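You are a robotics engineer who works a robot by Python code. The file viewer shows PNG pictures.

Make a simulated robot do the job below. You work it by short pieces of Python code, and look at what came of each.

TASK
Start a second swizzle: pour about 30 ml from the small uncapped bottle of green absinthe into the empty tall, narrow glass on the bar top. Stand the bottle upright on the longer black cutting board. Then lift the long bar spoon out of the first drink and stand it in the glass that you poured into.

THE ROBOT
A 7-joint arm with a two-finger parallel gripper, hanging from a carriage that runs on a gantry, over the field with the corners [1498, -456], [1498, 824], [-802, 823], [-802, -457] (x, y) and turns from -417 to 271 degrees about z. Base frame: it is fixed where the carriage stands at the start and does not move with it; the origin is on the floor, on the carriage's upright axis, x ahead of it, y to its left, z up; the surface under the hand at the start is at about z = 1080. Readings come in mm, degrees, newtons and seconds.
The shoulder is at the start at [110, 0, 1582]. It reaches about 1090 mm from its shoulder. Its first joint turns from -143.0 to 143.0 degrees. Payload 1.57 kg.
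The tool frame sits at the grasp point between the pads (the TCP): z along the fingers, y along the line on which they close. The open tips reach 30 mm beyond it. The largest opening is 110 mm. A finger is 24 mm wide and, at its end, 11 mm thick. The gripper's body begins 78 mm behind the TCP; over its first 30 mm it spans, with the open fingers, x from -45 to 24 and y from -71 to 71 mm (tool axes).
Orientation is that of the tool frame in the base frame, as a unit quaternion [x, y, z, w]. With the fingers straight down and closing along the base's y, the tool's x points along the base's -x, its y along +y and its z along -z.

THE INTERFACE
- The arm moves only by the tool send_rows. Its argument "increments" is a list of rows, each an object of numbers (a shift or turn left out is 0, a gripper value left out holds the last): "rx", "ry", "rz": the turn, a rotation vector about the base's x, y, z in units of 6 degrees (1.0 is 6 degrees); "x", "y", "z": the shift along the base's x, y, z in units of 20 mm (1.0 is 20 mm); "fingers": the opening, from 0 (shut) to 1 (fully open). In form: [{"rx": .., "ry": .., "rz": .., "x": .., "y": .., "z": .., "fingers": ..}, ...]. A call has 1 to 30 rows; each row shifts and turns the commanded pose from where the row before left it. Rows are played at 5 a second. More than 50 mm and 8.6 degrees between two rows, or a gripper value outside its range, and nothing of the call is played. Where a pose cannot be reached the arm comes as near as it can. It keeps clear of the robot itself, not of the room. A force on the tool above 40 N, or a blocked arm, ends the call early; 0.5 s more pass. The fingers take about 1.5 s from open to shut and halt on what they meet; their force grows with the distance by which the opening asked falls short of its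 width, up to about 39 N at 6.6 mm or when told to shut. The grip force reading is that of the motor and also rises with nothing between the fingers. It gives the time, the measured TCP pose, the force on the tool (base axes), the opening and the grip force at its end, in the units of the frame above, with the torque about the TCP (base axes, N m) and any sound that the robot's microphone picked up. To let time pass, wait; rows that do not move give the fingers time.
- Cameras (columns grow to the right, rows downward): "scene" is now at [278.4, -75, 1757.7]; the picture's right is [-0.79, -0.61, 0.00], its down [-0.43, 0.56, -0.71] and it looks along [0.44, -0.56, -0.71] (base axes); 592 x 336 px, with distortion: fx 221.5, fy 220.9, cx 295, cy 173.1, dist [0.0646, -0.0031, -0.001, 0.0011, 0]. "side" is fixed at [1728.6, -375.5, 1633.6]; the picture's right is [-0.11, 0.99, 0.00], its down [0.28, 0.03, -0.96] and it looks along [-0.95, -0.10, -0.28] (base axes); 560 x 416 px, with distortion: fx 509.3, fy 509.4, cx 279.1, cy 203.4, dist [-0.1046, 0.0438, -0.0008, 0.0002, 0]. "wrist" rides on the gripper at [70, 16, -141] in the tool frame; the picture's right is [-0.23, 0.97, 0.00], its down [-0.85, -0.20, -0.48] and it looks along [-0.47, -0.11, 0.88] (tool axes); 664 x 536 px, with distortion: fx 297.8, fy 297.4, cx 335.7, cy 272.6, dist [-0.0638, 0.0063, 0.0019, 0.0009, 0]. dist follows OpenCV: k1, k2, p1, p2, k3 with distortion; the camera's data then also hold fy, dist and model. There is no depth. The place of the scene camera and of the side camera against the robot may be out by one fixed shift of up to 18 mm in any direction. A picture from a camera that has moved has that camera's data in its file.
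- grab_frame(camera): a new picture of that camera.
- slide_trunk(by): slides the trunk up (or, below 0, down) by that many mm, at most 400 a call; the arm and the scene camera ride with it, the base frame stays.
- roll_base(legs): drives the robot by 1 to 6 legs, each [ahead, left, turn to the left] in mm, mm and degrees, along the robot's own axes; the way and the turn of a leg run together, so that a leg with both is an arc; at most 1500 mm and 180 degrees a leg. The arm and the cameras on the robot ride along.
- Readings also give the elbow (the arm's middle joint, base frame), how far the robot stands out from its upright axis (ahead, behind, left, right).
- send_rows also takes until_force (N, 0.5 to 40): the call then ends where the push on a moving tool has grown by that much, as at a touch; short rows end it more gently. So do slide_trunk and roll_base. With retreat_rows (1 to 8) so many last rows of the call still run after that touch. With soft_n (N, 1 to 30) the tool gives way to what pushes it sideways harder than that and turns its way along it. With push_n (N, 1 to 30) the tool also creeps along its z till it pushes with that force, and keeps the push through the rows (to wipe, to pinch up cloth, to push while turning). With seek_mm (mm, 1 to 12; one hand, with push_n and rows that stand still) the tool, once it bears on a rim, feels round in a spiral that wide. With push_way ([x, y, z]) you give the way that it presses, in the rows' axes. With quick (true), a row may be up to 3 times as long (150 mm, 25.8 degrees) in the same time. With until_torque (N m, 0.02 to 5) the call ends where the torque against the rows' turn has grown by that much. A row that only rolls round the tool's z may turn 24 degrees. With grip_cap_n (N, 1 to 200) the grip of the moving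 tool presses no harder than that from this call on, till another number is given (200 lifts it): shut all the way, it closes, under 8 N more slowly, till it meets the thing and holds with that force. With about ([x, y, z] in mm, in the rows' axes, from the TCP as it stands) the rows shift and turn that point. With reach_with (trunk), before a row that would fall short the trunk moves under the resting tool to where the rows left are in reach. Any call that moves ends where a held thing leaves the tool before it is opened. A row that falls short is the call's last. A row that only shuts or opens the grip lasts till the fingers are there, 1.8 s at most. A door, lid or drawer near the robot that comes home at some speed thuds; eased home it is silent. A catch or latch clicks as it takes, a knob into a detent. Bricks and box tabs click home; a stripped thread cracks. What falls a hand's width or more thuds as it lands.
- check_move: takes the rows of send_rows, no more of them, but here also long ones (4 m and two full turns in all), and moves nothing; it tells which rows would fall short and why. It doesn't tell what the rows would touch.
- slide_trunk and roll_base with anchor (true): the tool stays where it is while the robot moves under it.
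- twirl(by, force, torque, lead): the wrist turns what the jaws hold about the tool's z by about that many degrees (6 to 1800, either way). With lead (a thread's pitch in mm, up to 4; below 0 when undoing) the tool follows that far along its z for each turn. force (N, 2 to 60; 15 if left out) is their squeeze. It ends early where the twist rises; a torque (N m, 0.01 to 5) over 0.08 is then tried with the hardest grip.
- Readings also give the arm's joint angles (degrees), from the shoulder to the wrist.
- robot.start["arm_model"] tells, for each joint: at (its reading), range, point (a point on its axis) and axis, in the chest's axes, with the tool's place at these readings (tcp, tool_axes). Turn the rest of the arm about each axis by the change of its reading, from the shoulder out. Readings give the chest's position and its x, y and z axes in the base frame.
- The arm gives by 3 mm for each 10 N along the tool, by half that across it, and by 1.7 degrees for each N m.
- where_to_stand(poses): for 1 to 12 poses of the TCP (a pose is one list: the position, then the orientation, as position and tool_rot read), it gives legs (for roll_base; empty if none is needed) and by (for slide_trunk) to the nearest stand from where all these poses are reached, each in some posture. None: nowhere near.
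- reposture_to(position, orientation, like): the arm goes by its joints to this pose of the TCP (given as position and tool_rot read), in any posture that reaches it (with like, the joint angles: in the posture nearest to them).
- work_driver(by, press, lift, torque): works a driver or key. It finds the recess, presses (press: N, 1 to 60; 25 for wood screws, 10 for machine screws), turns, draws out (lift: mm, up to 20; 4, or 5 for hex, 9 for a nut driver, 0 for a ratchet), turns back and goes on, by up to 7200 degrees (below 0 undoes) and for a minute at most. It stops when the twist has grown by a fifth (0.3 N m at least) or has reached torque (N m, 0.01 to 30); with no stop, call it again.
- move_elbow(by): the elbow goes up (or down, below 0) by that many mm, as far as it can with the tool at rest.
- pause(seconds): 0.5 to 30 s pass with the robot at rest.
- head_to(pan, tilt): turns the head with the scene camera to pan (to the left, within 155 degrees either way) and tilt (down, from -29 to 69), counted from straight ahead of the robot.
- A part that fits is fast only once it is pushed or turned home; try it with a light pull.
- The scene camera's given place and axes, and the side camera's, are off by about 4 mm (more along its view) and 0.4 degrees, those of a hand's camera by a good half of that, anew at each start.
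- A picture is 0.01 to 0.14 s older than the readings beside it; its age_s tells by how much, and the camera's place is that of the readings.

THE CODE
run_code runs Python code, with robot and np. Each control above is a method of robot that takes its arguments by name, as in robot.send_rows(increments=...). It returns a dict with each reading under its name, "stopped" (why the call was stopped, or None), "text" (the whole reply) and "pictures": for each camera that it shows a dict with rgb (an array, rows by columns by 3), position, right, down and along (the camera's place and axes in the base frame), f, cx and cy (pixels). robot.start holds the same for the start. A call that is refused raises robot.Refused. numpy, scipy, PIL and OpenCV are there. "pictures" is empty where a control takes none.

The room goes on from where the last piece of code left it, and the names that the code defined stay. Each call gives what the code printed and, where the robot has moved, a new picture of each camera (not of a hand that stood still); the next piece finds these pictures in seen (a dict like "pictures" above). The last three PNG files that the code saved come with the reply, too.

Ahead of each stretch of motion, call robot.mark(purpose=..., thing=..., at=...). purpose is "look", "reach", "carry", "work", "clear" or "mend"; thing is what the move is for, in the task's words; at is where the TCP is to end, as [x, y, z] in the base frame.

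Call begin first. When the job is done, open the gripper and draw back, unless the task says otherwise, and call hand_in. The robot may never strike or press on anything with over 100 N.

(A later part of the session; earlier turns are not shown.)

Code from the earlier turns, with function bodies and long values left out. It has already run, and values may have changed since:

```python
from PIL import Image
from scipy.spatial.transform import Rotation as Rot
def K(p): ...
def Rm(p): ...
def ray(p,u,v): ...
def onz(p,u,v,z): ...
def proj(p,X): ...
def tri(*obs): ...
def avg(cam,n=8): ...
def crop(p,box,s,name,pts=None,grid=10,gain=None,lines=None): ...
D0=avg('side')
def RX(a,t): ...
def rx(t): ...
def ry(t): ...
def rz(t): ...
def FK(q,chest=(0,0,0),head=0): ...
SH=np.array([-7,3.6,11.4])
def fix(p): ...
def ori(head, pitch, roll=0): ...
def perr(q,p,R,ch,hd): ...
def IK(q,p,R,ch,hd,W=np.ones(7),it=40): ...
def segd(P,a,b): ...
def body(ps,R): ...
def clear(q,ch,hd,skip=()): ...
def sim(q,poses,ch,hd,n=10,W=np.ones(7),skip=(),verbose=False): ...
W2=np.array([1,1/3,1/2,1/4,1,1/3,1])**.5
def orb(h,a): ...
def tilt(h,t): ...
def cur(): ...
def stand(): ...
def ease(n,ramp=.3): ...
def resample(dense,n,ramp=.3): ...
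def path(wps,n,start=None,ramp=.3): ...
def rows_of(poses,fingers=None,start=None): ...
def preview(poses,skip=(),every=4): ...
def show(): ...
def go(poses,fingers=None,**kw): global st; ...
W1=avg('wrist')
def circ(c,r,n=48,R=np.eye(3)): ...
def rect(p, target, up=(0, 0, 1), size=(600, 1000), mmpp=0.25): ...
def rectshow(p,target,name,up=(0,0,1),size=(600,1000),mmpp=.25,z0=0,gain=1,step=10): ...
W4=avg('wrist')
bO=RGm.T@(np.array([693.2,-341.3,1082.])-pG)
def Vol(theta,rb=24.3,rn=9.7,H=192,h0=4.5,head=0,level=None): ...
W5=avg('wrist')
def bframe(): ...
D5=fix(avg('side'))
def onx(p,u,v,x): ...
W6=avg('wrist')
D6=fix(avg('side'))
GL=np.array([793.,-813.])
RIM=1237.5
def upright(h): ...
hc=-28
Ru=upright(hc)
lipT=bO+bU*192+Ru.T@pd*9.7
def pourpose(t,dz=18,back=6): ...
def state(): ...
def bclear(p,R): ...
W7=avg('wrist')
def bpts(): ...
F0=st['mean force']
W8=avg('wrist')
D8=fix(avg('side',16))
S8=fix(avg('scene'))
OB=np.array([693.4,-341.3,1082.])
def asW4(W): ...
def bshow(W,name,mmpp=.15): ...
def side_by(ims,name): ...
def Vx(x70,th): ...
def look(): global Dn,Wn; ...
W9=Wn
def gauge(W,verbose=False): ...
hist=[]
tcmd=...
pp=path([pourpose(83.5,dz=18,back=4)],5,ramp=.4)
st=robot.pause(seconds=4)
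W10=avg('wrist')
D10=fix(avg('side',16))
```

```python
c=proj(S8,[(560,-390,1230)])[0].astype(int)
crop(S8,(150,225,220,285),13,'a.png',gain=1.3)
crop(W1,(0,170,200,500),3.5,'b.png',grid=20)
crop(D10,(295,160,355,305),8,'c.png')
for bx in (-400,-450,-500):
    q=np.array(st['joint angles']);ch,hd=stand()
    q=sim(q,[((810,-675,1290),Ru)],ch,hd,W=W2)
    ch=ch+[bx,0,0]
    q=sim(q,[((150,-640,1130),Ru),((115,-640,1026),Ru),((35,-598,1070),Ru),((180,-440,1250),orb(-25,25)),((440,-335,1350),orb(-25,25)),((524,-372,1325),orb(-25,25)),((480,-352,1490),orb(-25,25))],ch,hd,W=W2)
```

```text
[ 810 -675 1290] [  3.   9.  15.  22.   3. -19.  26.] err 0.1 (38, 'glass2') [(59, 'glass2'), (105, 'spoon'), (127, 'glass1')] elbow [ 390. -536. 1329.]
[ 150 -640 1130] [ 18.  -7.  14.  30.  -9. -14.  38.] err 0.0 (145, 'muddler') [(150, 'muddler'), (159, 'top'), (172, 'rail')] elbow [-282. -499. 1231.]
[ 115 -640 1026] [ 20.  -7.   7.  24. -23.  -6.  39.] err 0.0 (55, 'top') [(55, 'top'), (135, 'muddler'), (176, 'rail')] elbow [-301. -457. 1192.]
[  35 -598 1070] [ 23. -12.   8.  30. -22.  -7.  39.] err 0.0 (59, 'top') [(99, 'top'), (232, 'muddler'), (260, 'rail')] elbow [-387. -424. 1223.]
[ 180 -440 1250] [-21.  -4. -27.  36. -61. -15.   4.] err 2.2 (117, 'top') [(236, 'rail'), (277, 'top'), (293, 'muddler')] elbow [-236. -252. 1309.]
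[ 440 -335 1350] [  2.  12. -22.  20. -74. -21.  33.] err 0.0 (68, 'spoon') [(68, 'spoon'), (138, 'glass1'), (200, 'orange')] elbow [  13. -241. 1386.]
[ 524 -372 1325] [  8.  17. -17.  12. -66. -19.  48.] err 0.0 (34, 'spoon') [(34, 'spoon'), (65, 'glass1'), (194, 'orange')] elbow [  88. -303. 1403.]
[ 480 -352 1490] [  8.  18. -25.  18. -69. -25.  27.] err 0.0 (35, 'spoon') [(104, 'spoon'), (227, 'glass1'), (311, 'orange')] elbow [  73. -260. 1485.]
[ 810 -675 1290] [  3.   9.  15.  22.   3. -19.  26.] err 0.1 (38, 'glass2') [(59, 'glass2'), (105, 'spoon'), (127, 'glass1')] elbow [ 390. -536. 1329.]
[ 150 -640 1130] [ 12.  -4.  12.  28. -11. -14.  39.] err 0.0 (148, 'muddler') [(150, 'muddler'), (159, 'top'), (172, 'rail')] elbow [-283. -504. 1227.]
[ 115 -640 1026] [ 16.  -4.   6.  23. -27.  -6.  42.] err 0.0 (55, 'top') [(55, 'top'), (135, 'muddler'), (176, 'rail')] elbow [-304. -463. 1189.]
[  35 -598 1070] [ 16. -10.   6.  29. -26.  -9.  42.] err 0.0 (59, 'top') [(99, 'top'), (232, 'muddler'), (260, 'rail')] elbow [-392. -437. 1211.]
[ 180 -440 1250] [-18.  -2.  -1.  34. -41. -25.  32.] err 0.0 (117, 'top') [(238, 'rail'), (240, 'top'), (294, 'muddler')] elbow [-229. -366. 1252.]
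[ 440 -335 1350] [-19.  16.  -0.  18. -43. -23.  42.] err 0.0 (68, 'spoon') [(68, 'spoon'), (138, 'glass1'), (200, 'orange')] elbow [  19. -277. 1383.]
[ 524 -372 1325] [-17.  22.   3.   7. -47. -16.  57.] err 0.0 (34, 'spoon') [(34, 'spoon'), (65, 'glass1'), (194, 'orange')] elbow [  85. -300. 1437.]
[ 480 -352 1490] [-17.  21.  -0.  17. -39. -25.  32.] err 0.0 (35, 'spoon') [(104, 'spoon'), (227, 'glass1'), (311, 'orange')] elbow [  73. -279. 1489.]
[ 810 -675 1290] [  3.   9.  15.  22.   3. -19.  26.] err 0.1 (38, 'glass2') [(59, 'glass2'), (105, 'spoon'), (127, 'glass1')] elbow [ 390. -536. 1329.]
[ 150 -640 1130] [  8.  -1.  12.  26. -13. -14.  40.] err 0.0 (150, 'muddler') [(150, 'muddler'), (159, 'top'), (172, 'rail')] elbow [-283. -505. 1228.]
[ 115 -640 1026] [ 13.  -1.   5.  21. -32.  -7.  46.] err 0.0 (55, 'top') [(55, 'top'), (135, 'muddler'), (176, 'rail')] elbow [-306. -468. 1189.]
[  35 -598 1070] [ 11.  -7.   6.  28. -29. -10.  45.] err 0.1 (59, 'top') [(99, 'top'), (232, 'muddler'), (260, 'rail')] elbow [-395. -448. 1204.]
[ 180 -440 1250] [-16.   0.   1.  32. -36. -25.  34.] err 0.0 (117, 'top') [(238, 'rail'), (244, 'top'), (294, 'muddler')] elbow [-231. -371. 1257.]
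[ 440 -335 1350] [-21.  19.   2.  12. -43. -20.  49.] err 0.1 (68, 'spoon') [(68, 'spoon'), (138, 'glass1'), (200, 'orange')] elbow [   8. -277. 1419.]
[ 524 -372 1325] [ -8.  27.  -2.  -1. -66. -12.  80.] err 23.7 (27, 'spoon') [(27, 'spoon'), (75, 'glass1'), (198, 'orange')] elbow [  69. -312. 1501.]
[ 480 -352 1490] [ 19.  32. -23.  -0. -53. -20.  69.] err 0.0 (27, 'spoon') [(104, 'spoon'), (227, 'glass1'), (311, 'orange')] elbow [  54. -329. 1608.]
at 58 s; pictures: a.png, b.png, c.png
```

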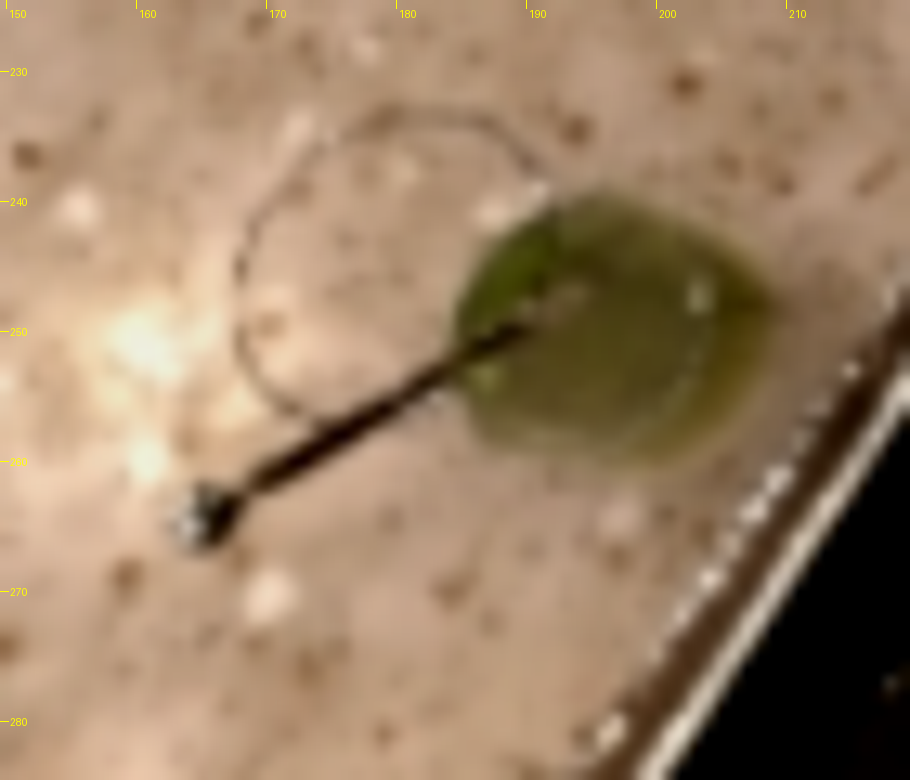

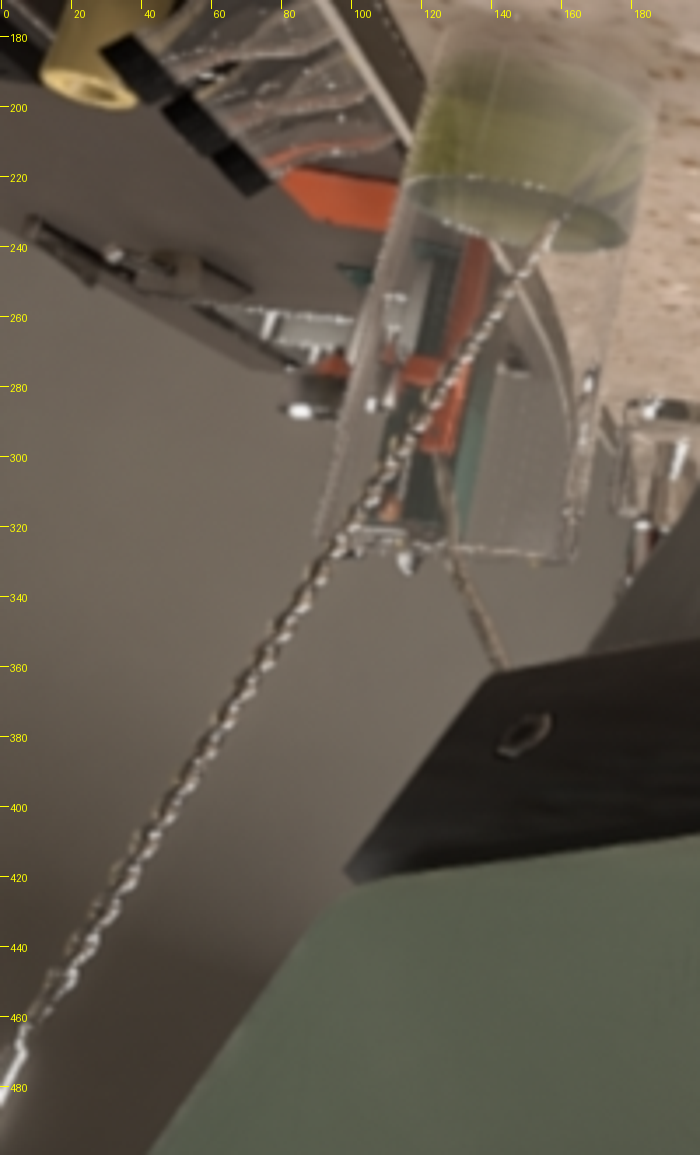

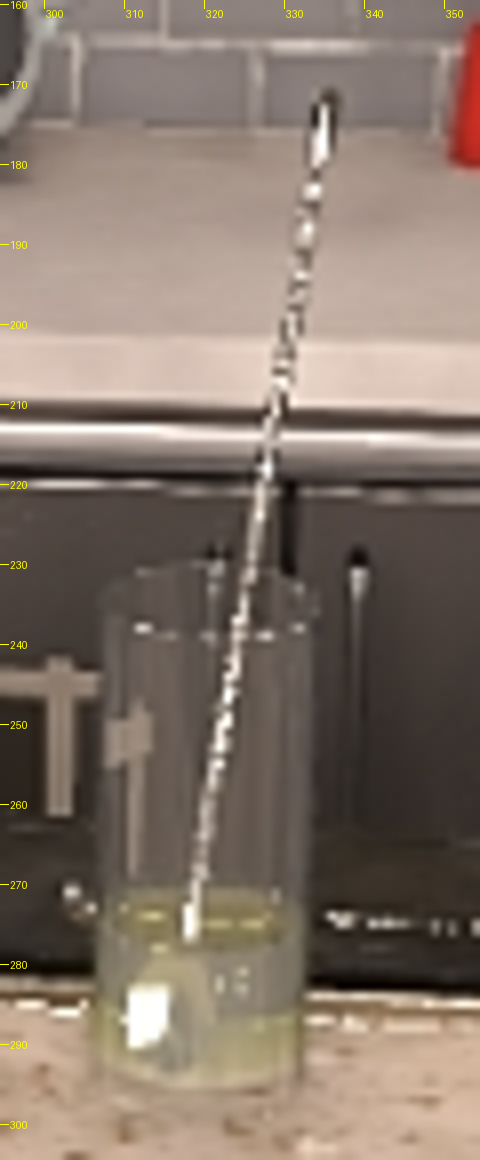

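```python
PL=np.array([115,-640,1026.])
v1=pourpose(60,dz=70,back=35)
pp=path([v1,((812,-675,1285),Ru)],19,ramp=.35);preview(pp,every=3);bc=[round(bclear(*x)) for x in pp];print(bc)
assert min(bc)>=8
robot.mark(purpose="carry",thing="bottle to the longer black cutting board",at=PL.tolist())
go(pp);state()
assert st['stopped'] is None and np.linalg.norm(cur()[0]-pp[-1][0])<6
q=np.array(st['joint angles']);ch,hd=stand();cl=[clear(q,ch+[x,0,0],hd)[0] for x in range(0,-431,-43)];print(cl)
assert min(cl)[0]>30
st=robot.roll_base(legs=[[-430,0,0]]);show()
W11=avg('wrist');D11=fix(avg('side'));S11=fix(avg('scene'))
bd=np.array([[194,-838,930],[50,-840,930],[52,-266,930],[195,-267,930.]])+SH
crop(S11,(60,40,330,290),4.5,'a.png',pts=proj(S11,np.r_[bd,circ((115,-640,941),27,16)]),grid=20)
side_by([bshow(W4,None),bshow(W11,None)],'b.png')
```

```text
max step 6.709234072530187 6.432031648243033
every row is in reach
0 [ 844. -714. 1253.] [ 42.  13.  -5.  11.  87. -11. -14.] 0.1 [(24, 'glass2'), (93, 'top'), (119, 'edge')]
3 [ 849. -706. 1256.] [ 37.  12.  -3.  13.  76. -10.  -5.] 0.1 [(35, 'glass2'), (104, 'top'), (136, 'edge')]
6 [ 854. -694. 1263.] [ 25.  12.   4.  16.  51. -10.  14.] 0.0 [(49, 'glass2'), (116, 'top'), (157, 'glass1')]
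9 [ 849. -685. 1271.] [ 16.  11.   8.  18.  28. -12.  27.] 0.0 [(51, 'glass2'), (134, 'top'), (147, 'glass1')]
12 [ 835. -678. 1278.] [  9.  10.  12.  20.  13. -16.  29.] 0.0 [(49, 'glass2'), (130, 'spoon'), (135, 'glass1')]
15 [ 818. -675. 1283.] [  4.  10.  14.  22.   5. -18.  28.] 0.0 [(54, 'glass2'), (111, 'spoon'), (127, 'glass1')]
18 [ 812. -675. 1285.] [  3.   9.  15.  22.   3. -19.  27.] 0.0 [(56, 'glass2'), (105, 'spoon'), (124, 'glass1')]
[13, 15, 20, 28, 37, 47, 55, 63, 70, 77, 83, 87, 89, 88, 85, 83, 80, 79, 79]
{'stopped': None, 'time': 62.6, 'position': [811.8, -675.6, 1284.8], 'tool_rot': [0.204, 0.82, -0.131, 0.518], 'ft_force': [0.9, 0.0, -3.2], 'ft_torque': [0.0, 0.0, -0.03], 'finger_gap': 52.6, 'gripper_force': 38.5, 'joint angles': [-4.4, 8.7, 21.5, 21.2, 9.3, -18.4, 32.8], 'elbow': [388.8, -549.8, 1343.8], 'chest position': [1.1, -407.5, 1658.7], 'robot x, y, heading': [3.3, -407.4, 0.5]}
>> joints allow a turn about the tool's z of: [180.0, -210.0]
off [-0.2 -0.6 -0.2] [ 0.14  0.12 -0.07]
tilt 0.18 lip [ 808.9 -685.  1391.8]
[(60, 'glass2'), (66, 'glass2'), (86, 'glass2'), (115, 'glass2'), (142, 'glass1'), (150, 'glass1'), (163, 'glass1'), (179, 'glass1'), (189, 'edge'), (204, 'edge'), (225, 'edge')]
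{'stopped': None, 'time': 65.3, 'position': [379.4, -679.3, 1284.4], 'tool_rot': [0.204, 0.82, -0.133, 0.518], 'ft_force': [-0.4, 0.5, -2.7], 'ft_torque': [-0.02, 0.0, 0.04], 'finger_gap': 52.6, 'gripper_force': 38.3, 'joint angles': [-4.4, 8.7, 21.6, 21.1, 9.3, -18.4, 32.8], 'elbow': [-46.4, -551.5, 1342.0], 'chest position': [-430.8, -409.1, 1660.0], 'robot x, y, heading': [-433.1, -408.4, -0.0]}
None dist 159.0 right [-1.     0.013  0.   ] cam h 82.2
None dist 159.0 right [-1.     0.013  0.   ] cam h 82.2
at 65 s; pictures: scene, wrist, side, a.png, b.png
```

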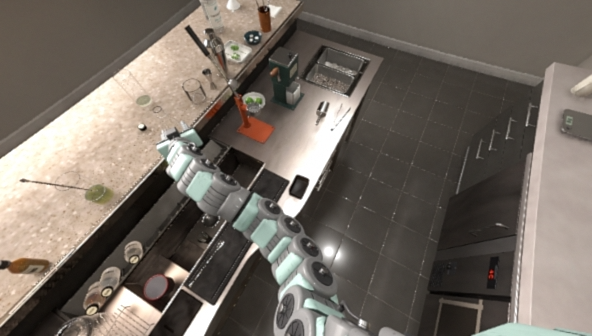

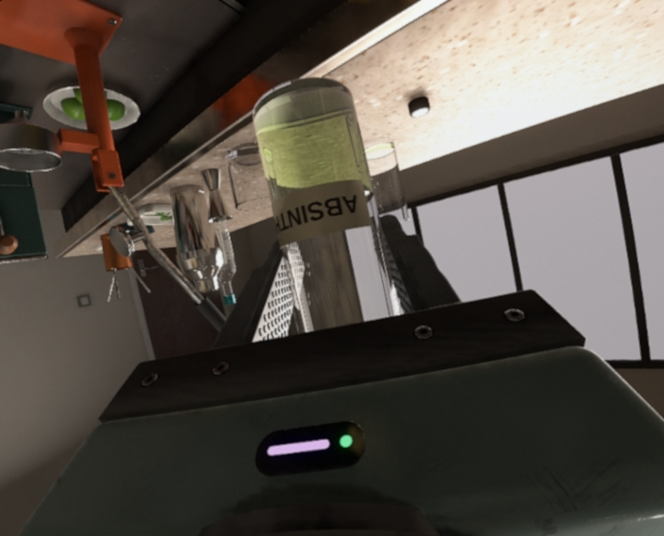

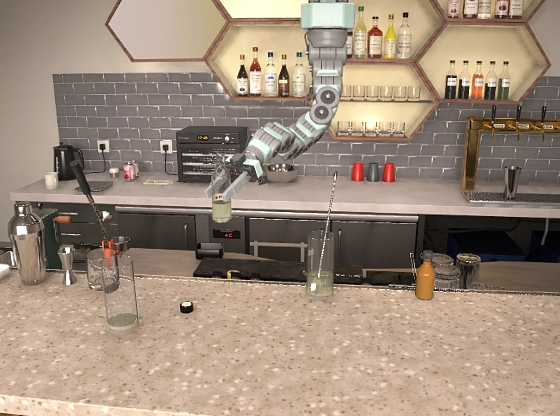

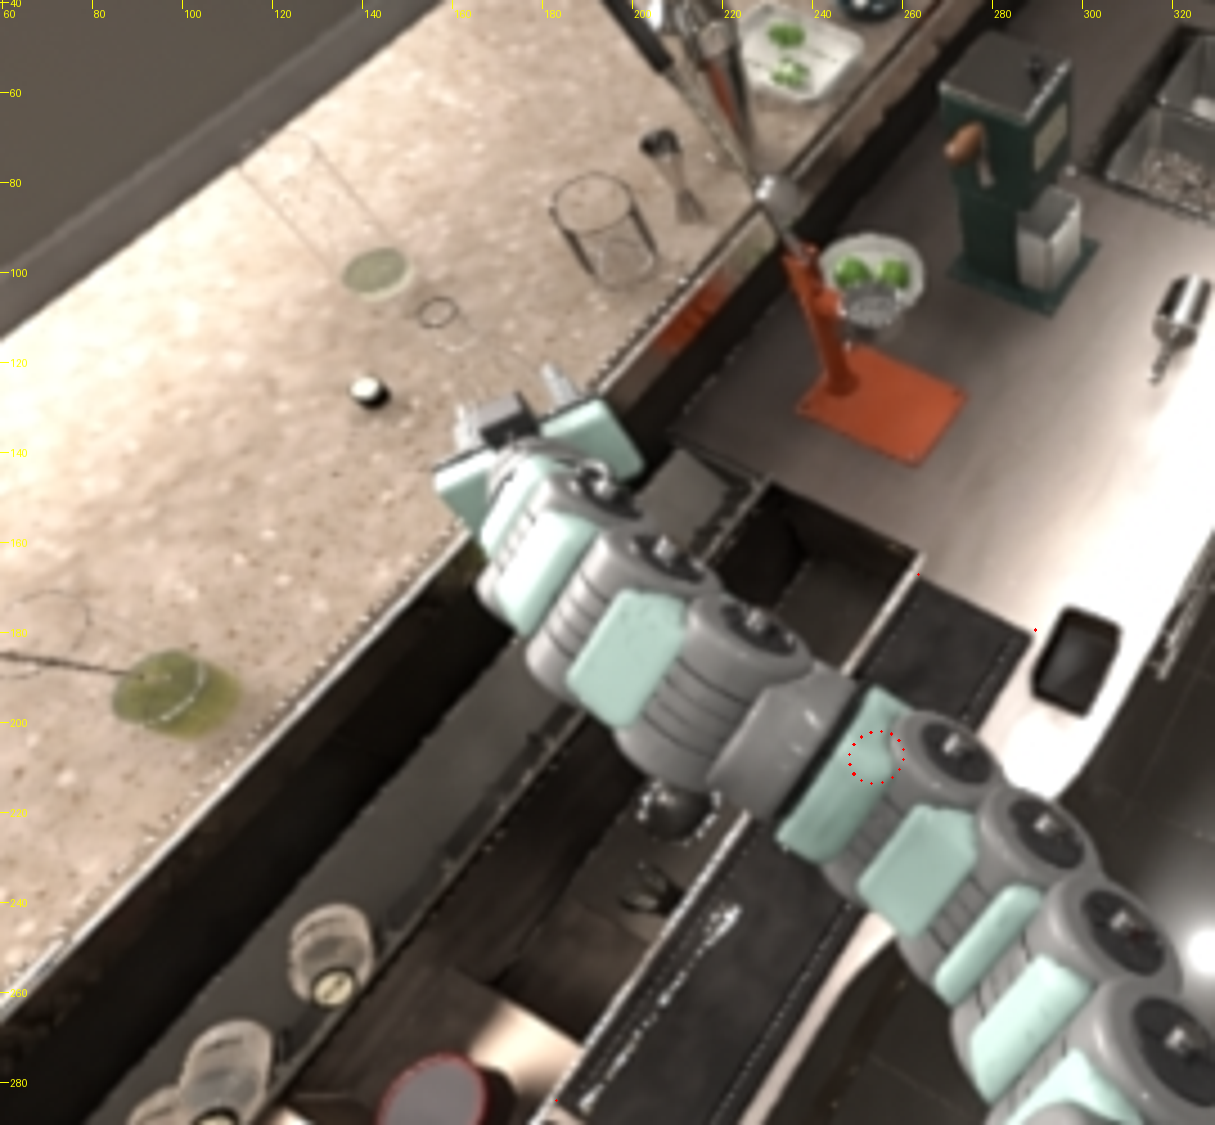

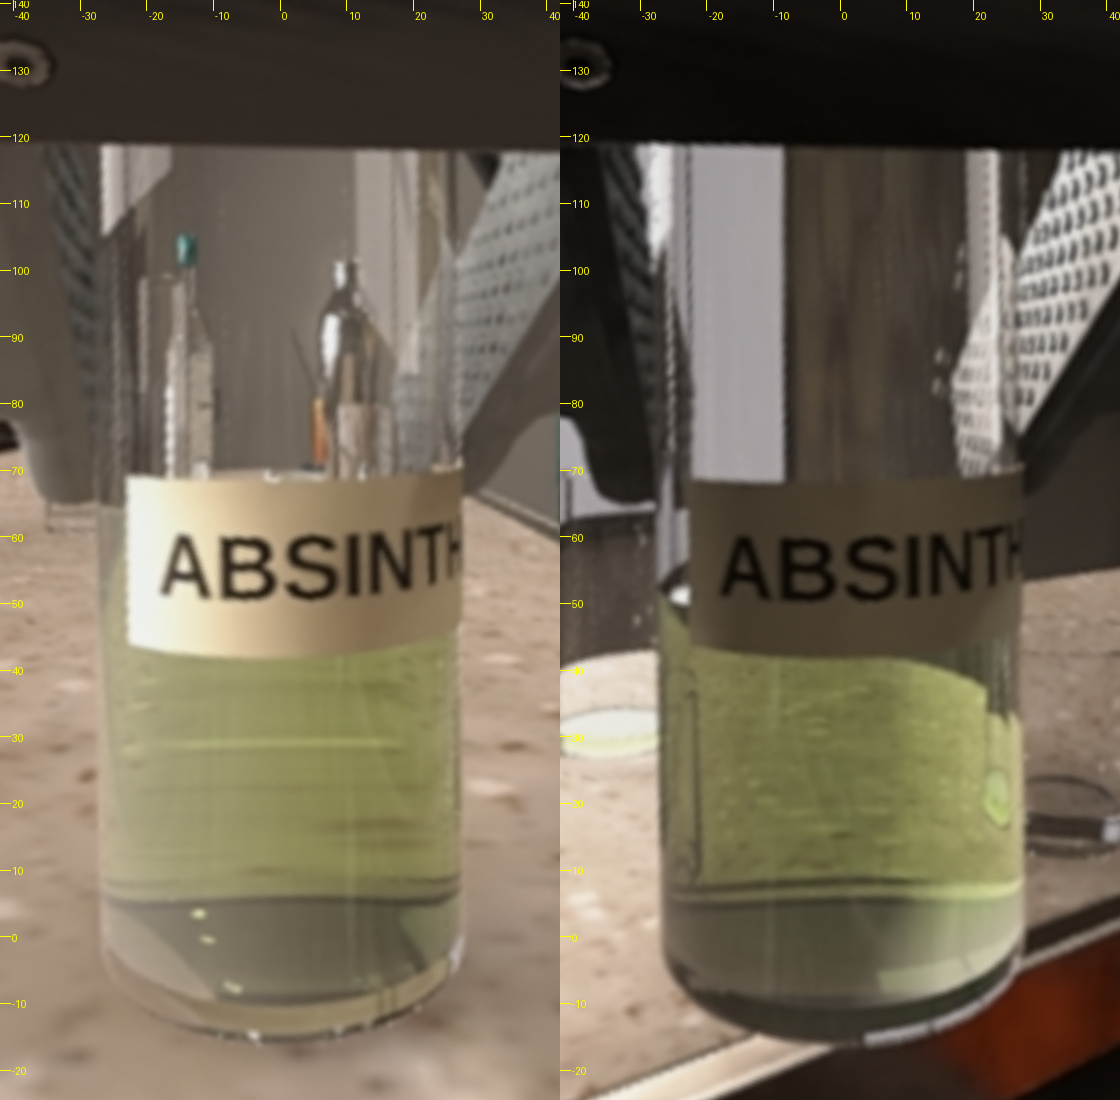

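```python
W11=avg('wrist',16);D11=fix(avg('side',16))
ims=[rectshow(asW4(W),OB+[22,0,58],None,z0=58,mmpp=.05,size=(330,760),gain=1.6,step=2) for W in (W4,W5,W6,W11)]
side_by(ims,'a.png')
side_by([rectshow(W11,(*GL,1110),None,z0=1110,size=(600,700),mmpp=.14,gain=1.5,step=5),rectshow(D11,(*GL,1110),None,z0=1110,size=(600,700),mmpp=.14,gain=2,step=5)],'b.png')
o,u=bframe()
def bo(pos,quat):
    R=Rot.from_quat(quat).as_matrix();return np.array(pos)+R@bO
side_by([rectshow(D,oo+[0,0,45],None,z0=45,size=(450,800),mmpp=.16,gain=1.3,step=5) for D,oo in ((fix(D0),OB),(D5,bo([847.4,-300.6,1464.2],[0.207,0.819,-0.131,0.519])),(D11,o))],'c.png')
```

```text
None dist 160.2 right [-0.992 -0.124  0.   ] cam h 82.2
None dist 160.2 right [-0.992 -0.124  0.   ] cam h 82.2
None dist 160.2 right [-0.992 -0.124  0.   ] cam h 82.2
None dist 160.2 right [-0.992 -0.124  0.   ] cam h 82.2
None dist 587.9 right [-0.376 -0.927  0.   ] cam h 1281.9
None dist 1028.0 right [-0.429  0.903  0.   ] cam h 1645.0
None dist 1028.7 right [ 0.03  1.   -0.  ] cam h 563.0
None dist 875.6 right [ 0.081  0.997 -0.   ] cam h 265.8
None dist 1376.0 right [-0.224  0.975  0.   ] cam h 445.6
at 65 s; pictures: a.png, b.png, c.png
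```

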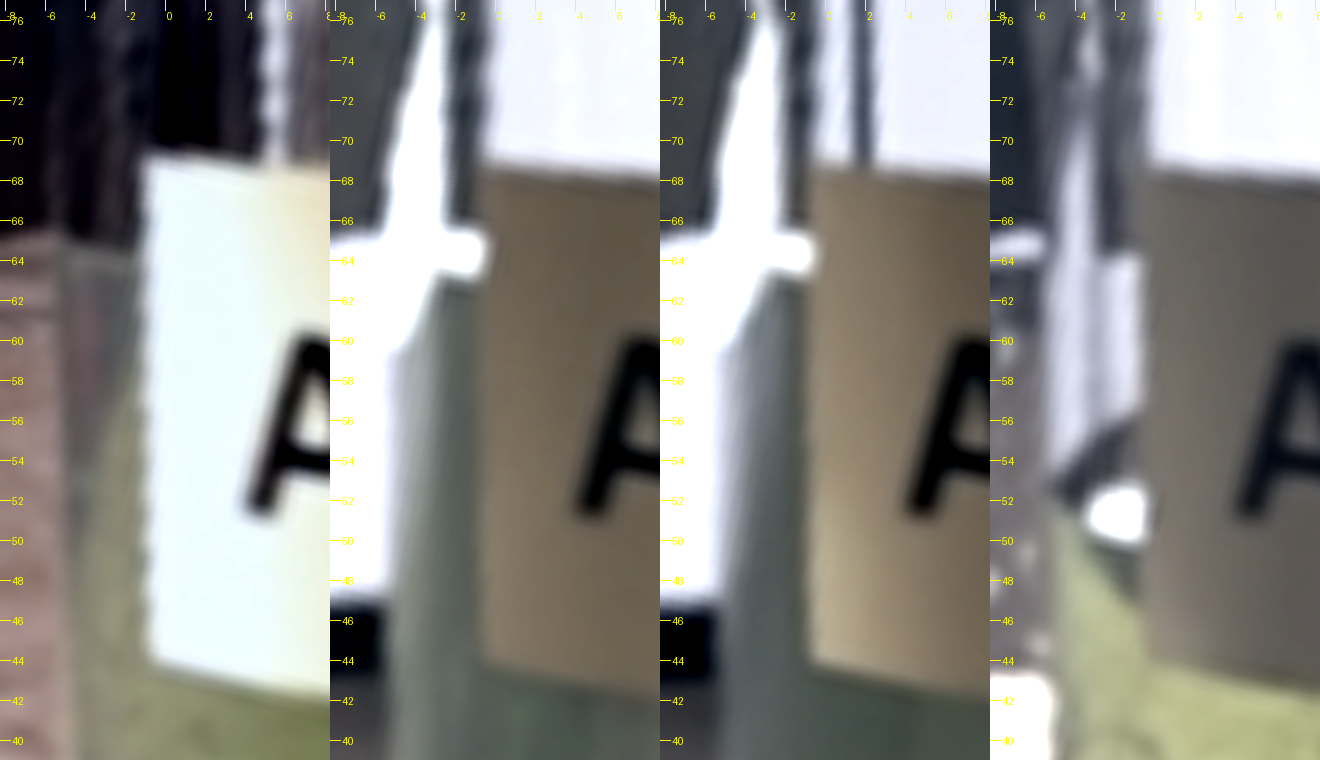

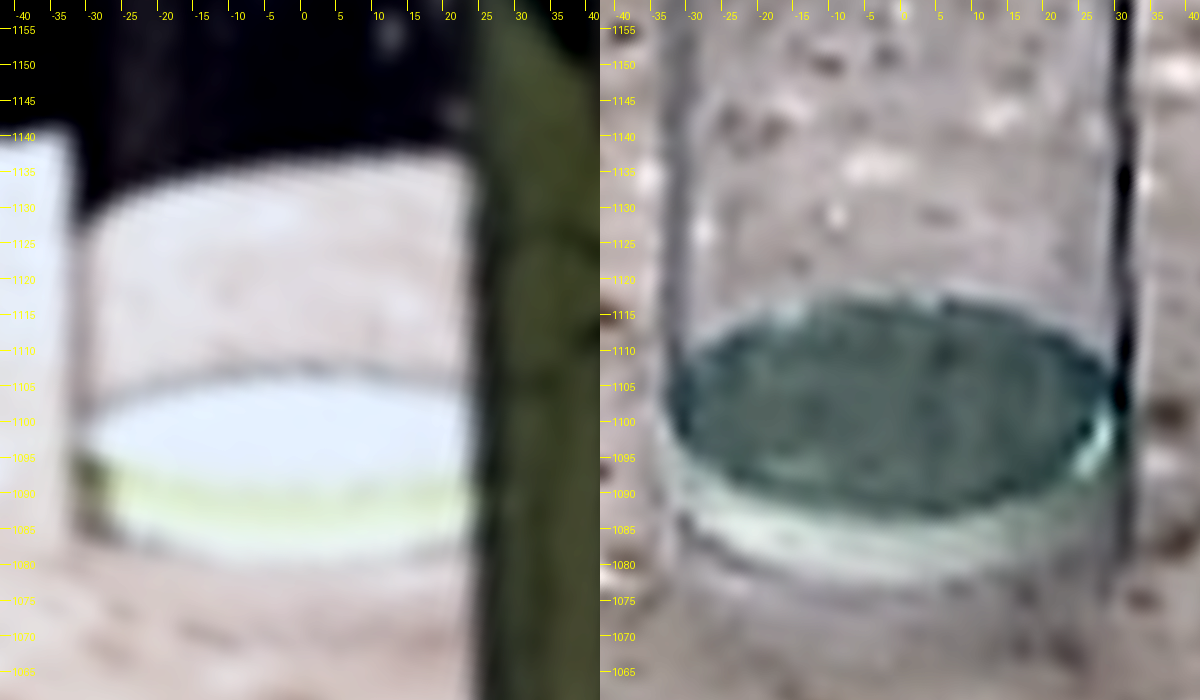

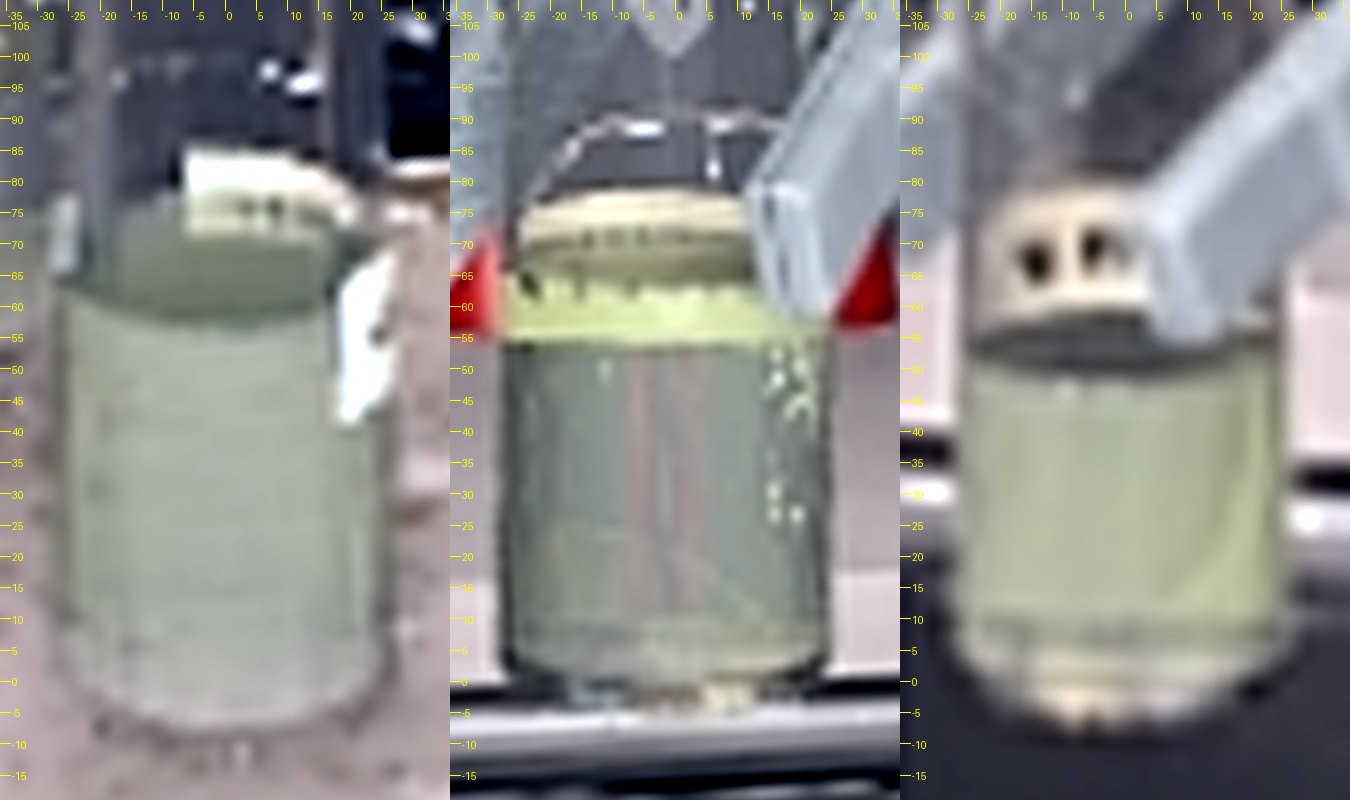

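```python
robot.mark(purpose="mend",thing="top up the absinthe in the tall, narrow glass to 30 ml",at=pourpose(90,15,4)[0].round(1).tolist())
q=np.array(st['joint angles']);ch,hd=stand();cl=[clear(q,ch+[x,0,0],hd)[0] for x in range(0,421,42)];print(cl)
st=robot.roll_base(legs=[[420,0,0]]);show()
assert st['stopped'] is None
pa=pourpose(80,dz=22,back=7)
pp=path([pourpose(55,dz=75,back=40),pa,pourpose(86.5,dz=16,back=4)],24,ramp=.5);preview(pp,every=4);bc=[round(bclear(*x)) for x in pp];print(bc)
assert min(bc)>=8
go(pp+[pp[-1]]*3);state();look();print(gauge(Wn))
crop(Dn,(85,200,215,345),7,'b.png',pts=proj(Dn,np.r_[bpts(),circ((*GL,RIM),33.3,24)]))
```

```text
[(228, 'edge'), (206, 'edge'), (190, 'edge'), (181, 'edge'), (175, 'glass1'), (161, 'glass1'), (154, 'glass1'), (119, 'glass2'), (88, 'glass2'), (63, 'glass2'), (51, 'glass2')]
{'stopped': None, 'time': 68.0, 'position': [796.2, -681.5, 1283.9], 'tool_rot': [0.206, 0.82, -0.133, 0.517], 'ft_force': [0.4, 0.1, -2.3], 'ft_torque': [0.02, 0.01, 0.01], 'finger_gap': 52.6, 'gripper_force': 38.9, 'joint angles': [-4.4, 8.7, 21.6, 21.1, 9.3, -18.4, 32.8], 'elbow': [370.8, -550.7, 1342.5], 'chest position': [-12.7, -408.2, 1658.9], 'robot x, y, heading': [-15.1, -405.8, 0.1]}
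max step 7.606597667814434 6.576143909465486
every row is in reach
0 [ 796. -682. 1284.] [ -4.   9.  22.  21.   9. -18.  33.] 0.0 [(51, 'glass2'), (116, 'spoon'), (135, 'glass1')]
4 [ 808. -682. 1281.] [ -3.   9.  20.  20.  12. -17.  33.] 0.0 [(45, 'glass2'), (123, 'spoon'), (138, 'glass1')]
8 [ 835. -685. 1272.] [  2.  11.  17.  18.  23. -13.  32.] 0.0 [(42, 'glass2'), (144, 'spoon'), (147, 'top')]
12 [ 854. -693. 1261.] [ 14.  13.  10.  15.  48. -10.  18.] 0.0 [(46, 'glass2'), (118, 'top'), (157, 'glass1')]
16 [ 848. -707. 1252.] [33. 13. -1. 12. 79. -9. -9.] 0.0 [(36, 'glass2'), (100, 'top'), (137, 'edge')]
20 [ 844. -713. 1254.] [ 41.  14.  -5.  10.  95. -10. -21.] 0.0 [(23, 'glass2'), (92, 'top'), (117, 'edge')]
23 [ 844. -714. 1256.] [ 41.  14.  -5.   9.  97. -10. -21.] 0.0 [(22, 'glass2'), (93, 'top'), (116, 'edge')]
[71, 72, 73, 74, 76, 78, 80, 81, 81, 78, 74, 67, 61, 53, 45, 35, 27, 20, 15, 12, 12, 12, 12, 12]
{'stopped': None, 'time': 73.4, 'position': [846.5, -714.7, 1259.6], 'tool_rot': [0.503, 0.512, 0.464, 0.519], 'ft_force': [-0.4, -0.2, -4.0], 'ft_torque': [-0.03, 0.04, 0.02], 'finger_gap': 52.6, 'gripper_force': 38.7, 'joint angles': [44.0, 13.9, -6.8, 9.3, 93.3, -10.4, -20.4], 'elbow': [388.3, -595.2, 1302.8], 'chest position': [-12.0, -408.0, 1658.7], 'robot x, y, heading': [-14.6, -405.8, 0.1]}
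>> mean force: [-0.02, -0.13, -2.79]
>> joints allow a turn about the tool's z of: [250.0, -150.0]
off [ 2.6 -0.8  3.1] [-0.29  0.16  0.14]
tilt 86.17 lip [ 797.7 -810.4 1257.2]
None dist 159.0 right [-1.     0.013  0.   ] cam h 82.2
None dist 159.0 right [-1.     0.013  0.   ] cam h 82.2
{'x70': 7.53, 'th': 85.09, 'V': 73.9, 'n': 188, 'sd': 0.18}
at 75 s; pictures: scene, wrist, side, a.png, b.png
```

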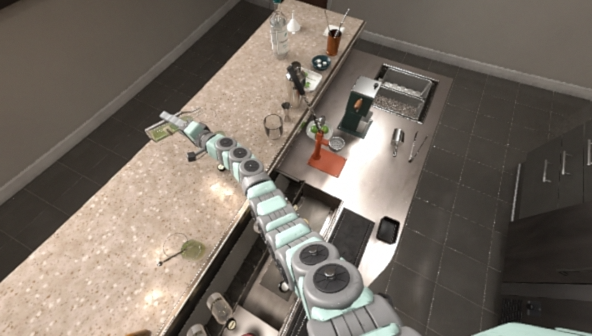

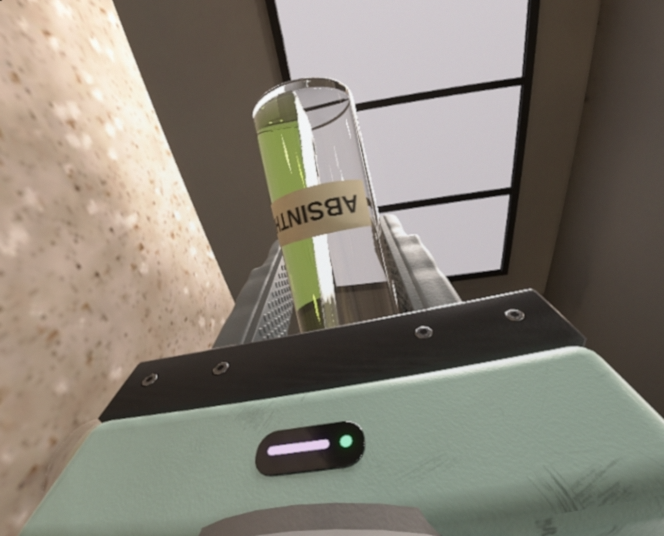

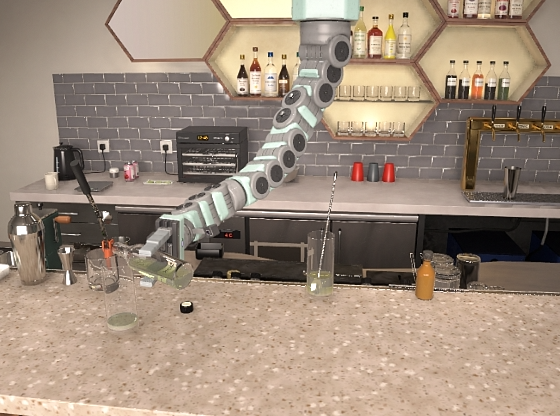

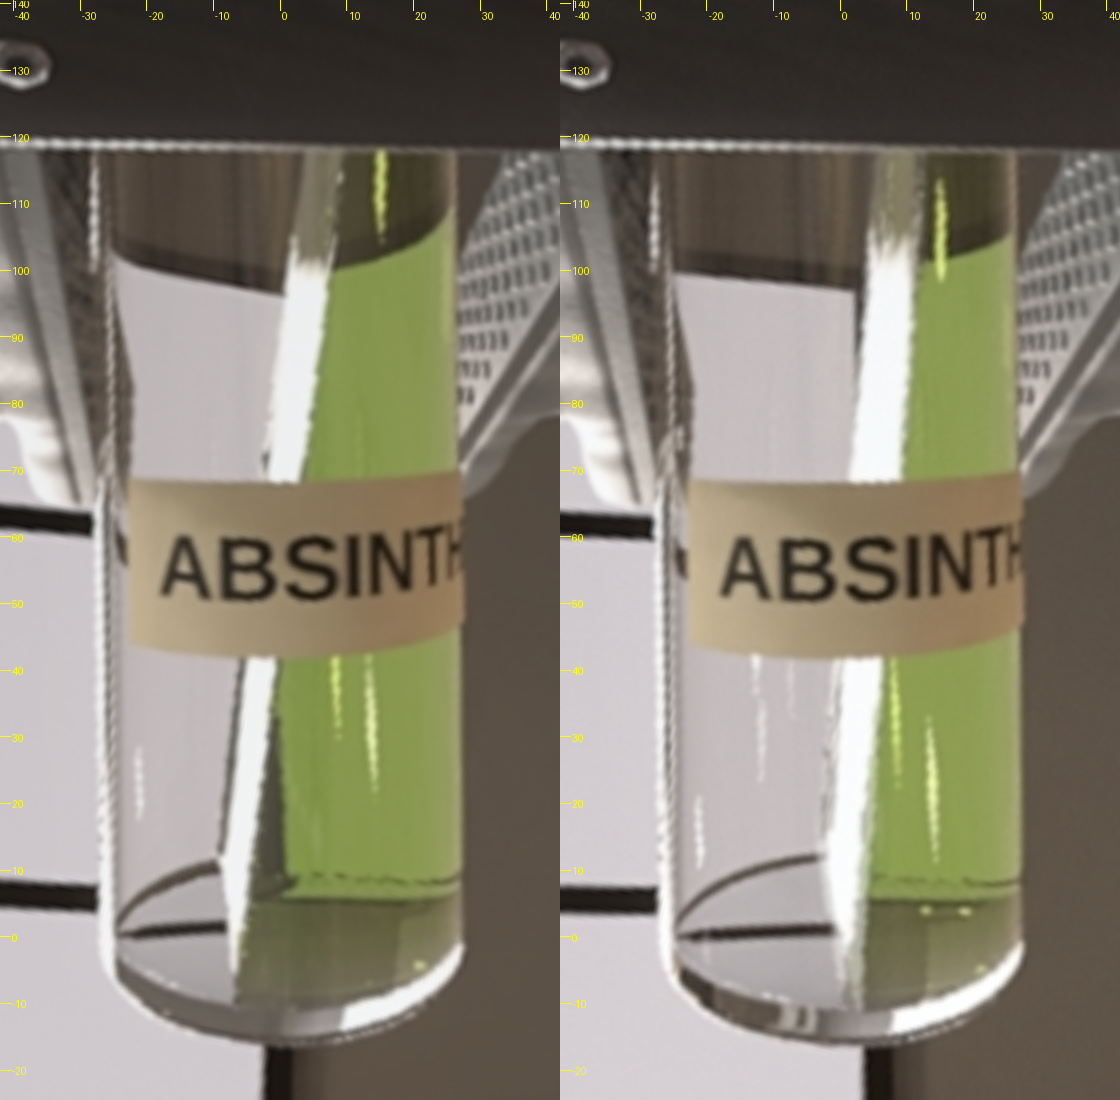

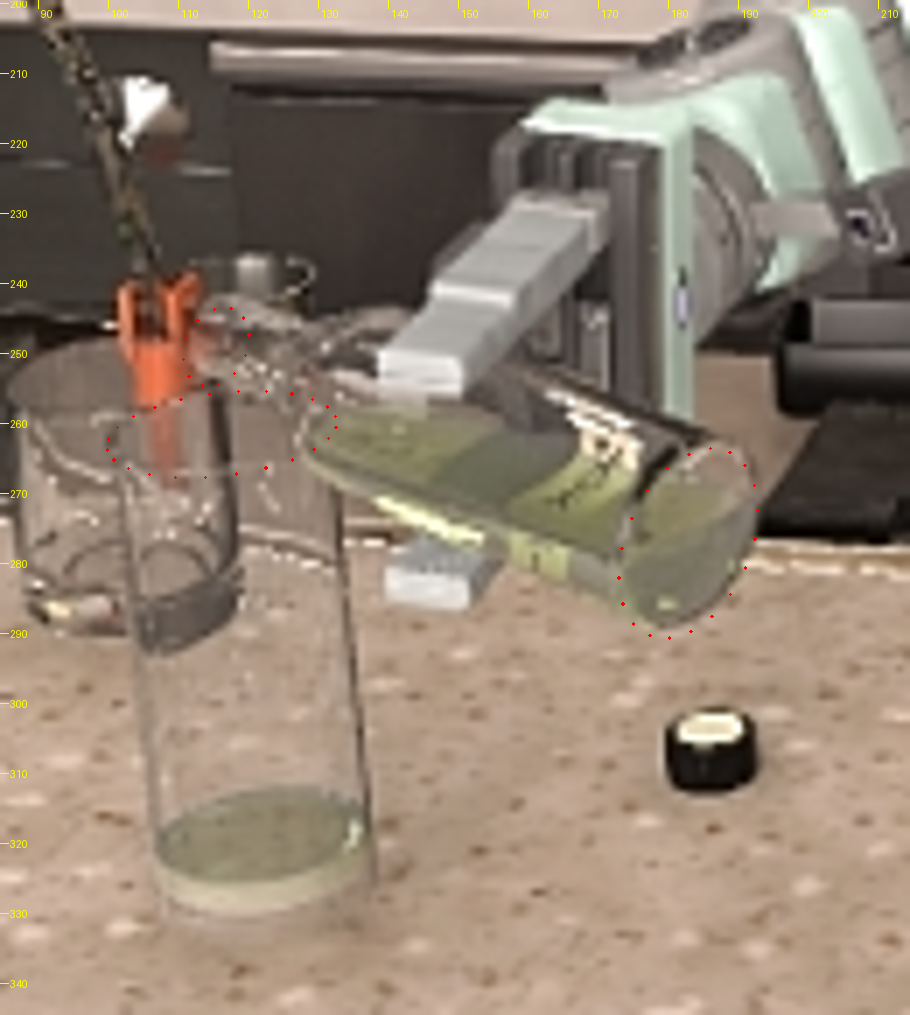

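```python
st=robot.pause(seconds=3);show();state()
W12=avg('wrist',8);D12=fix(avg('side',16));S12=fix(avg('scene'));print(gauge(W12),gauge(W10))
side_by([rectshow(D,(*GL,1100),None,z0=1100,size=(520,600),mmpp=.15,gain=2,step=5) for D in (D8,D10,D12)],'a.png')
def prof(D):
    a_,_,_=rect(D,(*GL,1100),size=(120,240),mmpp=.25);return a_.astype(float).mean(1)
zs=1100+(120-np.arange(240))*.25
def glevel(D):
    pr=prof(D)[:,0]/prof(D8)[:,0];out=[]
    for lo,hi in ((1110,1127),(1080,1096)):
        m=(zs>lo)&(zs<hi);g=np.abs(np.gradient(pr))[m];w=np.clip(g-.4*g.max(),0,None);out.append(round(float(w@zs[m]/w.sum()),2))
    return out
for D in (D10,D11,D12):print(glevel(D))
def diffim(A,B,box,s):
    a_=A['rgb'].astype(float);b_=B['rgb'].astype(float);sl=np.s_[box[1]:box[3],box[0]:box[2]]
    k=np.median((a_[sl]+1)/(b_[sl]+1),axis=(0,1));d=np.clip((a_[sl]-b_[sl]*k)*5+128,0,255).astype(np.uint8)
    im=Image.fromarray(d);return im.resize((im.width*s,im.height*s),Image.BICUBIC)
diffim(D12,D6,(60,240,260,390),5).save('b.png')
```

```text
{'stopped': None, 'time': 77.8, 'position': [846.5, -714.7, 1259.6], 'tool_rot': [0.503, 0.512, 0.464, 0.519], 'ft_force': [0.1, -0.3, -2.7], 'ft_torque': [0.0, 0.02, 0.01], 'finger_gap': 52.6, 'gripper_force': 38.8, 'joint angles': [44.0, 13.9, -6.8, 9.3, 93.3, -10.4, -20.4], 'elbow': [388.3, -595.2, 1302.8], 'chest position': [-12.0, -408.0, 1658.7], 'robot x, y, heading': [-14.6, -405.8, 0.1]}
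>> mean force: [-0.01, -0.11, -2.68]
tilt 86.17 lip [ 797.7 -810.4 1257.2]
{'x70': 7.7, 'th': 85.31, 'V': 72.9, 'n': 222, 'sd': 0.14} {'x70': 7.06, 'th': 82.46, 'V': 77.2, 'n': 213, 'sd': 0.17}
None dist 1028.0 right [-0.429  0.903  0.   ] cam h 1645.0
None dist 1028.0 right [-0.429  0.903  0.   ] cam h 1645.0
None dist 1028.0 right [-0.429  0.903  0.   ] cam h 1645.0
[1116.52, 1086.48]
[1116.58, 1086.47]
[1116.74, 1086.97]
at 78 s; pictures: scene, wrist, side, a.png, b.png
```

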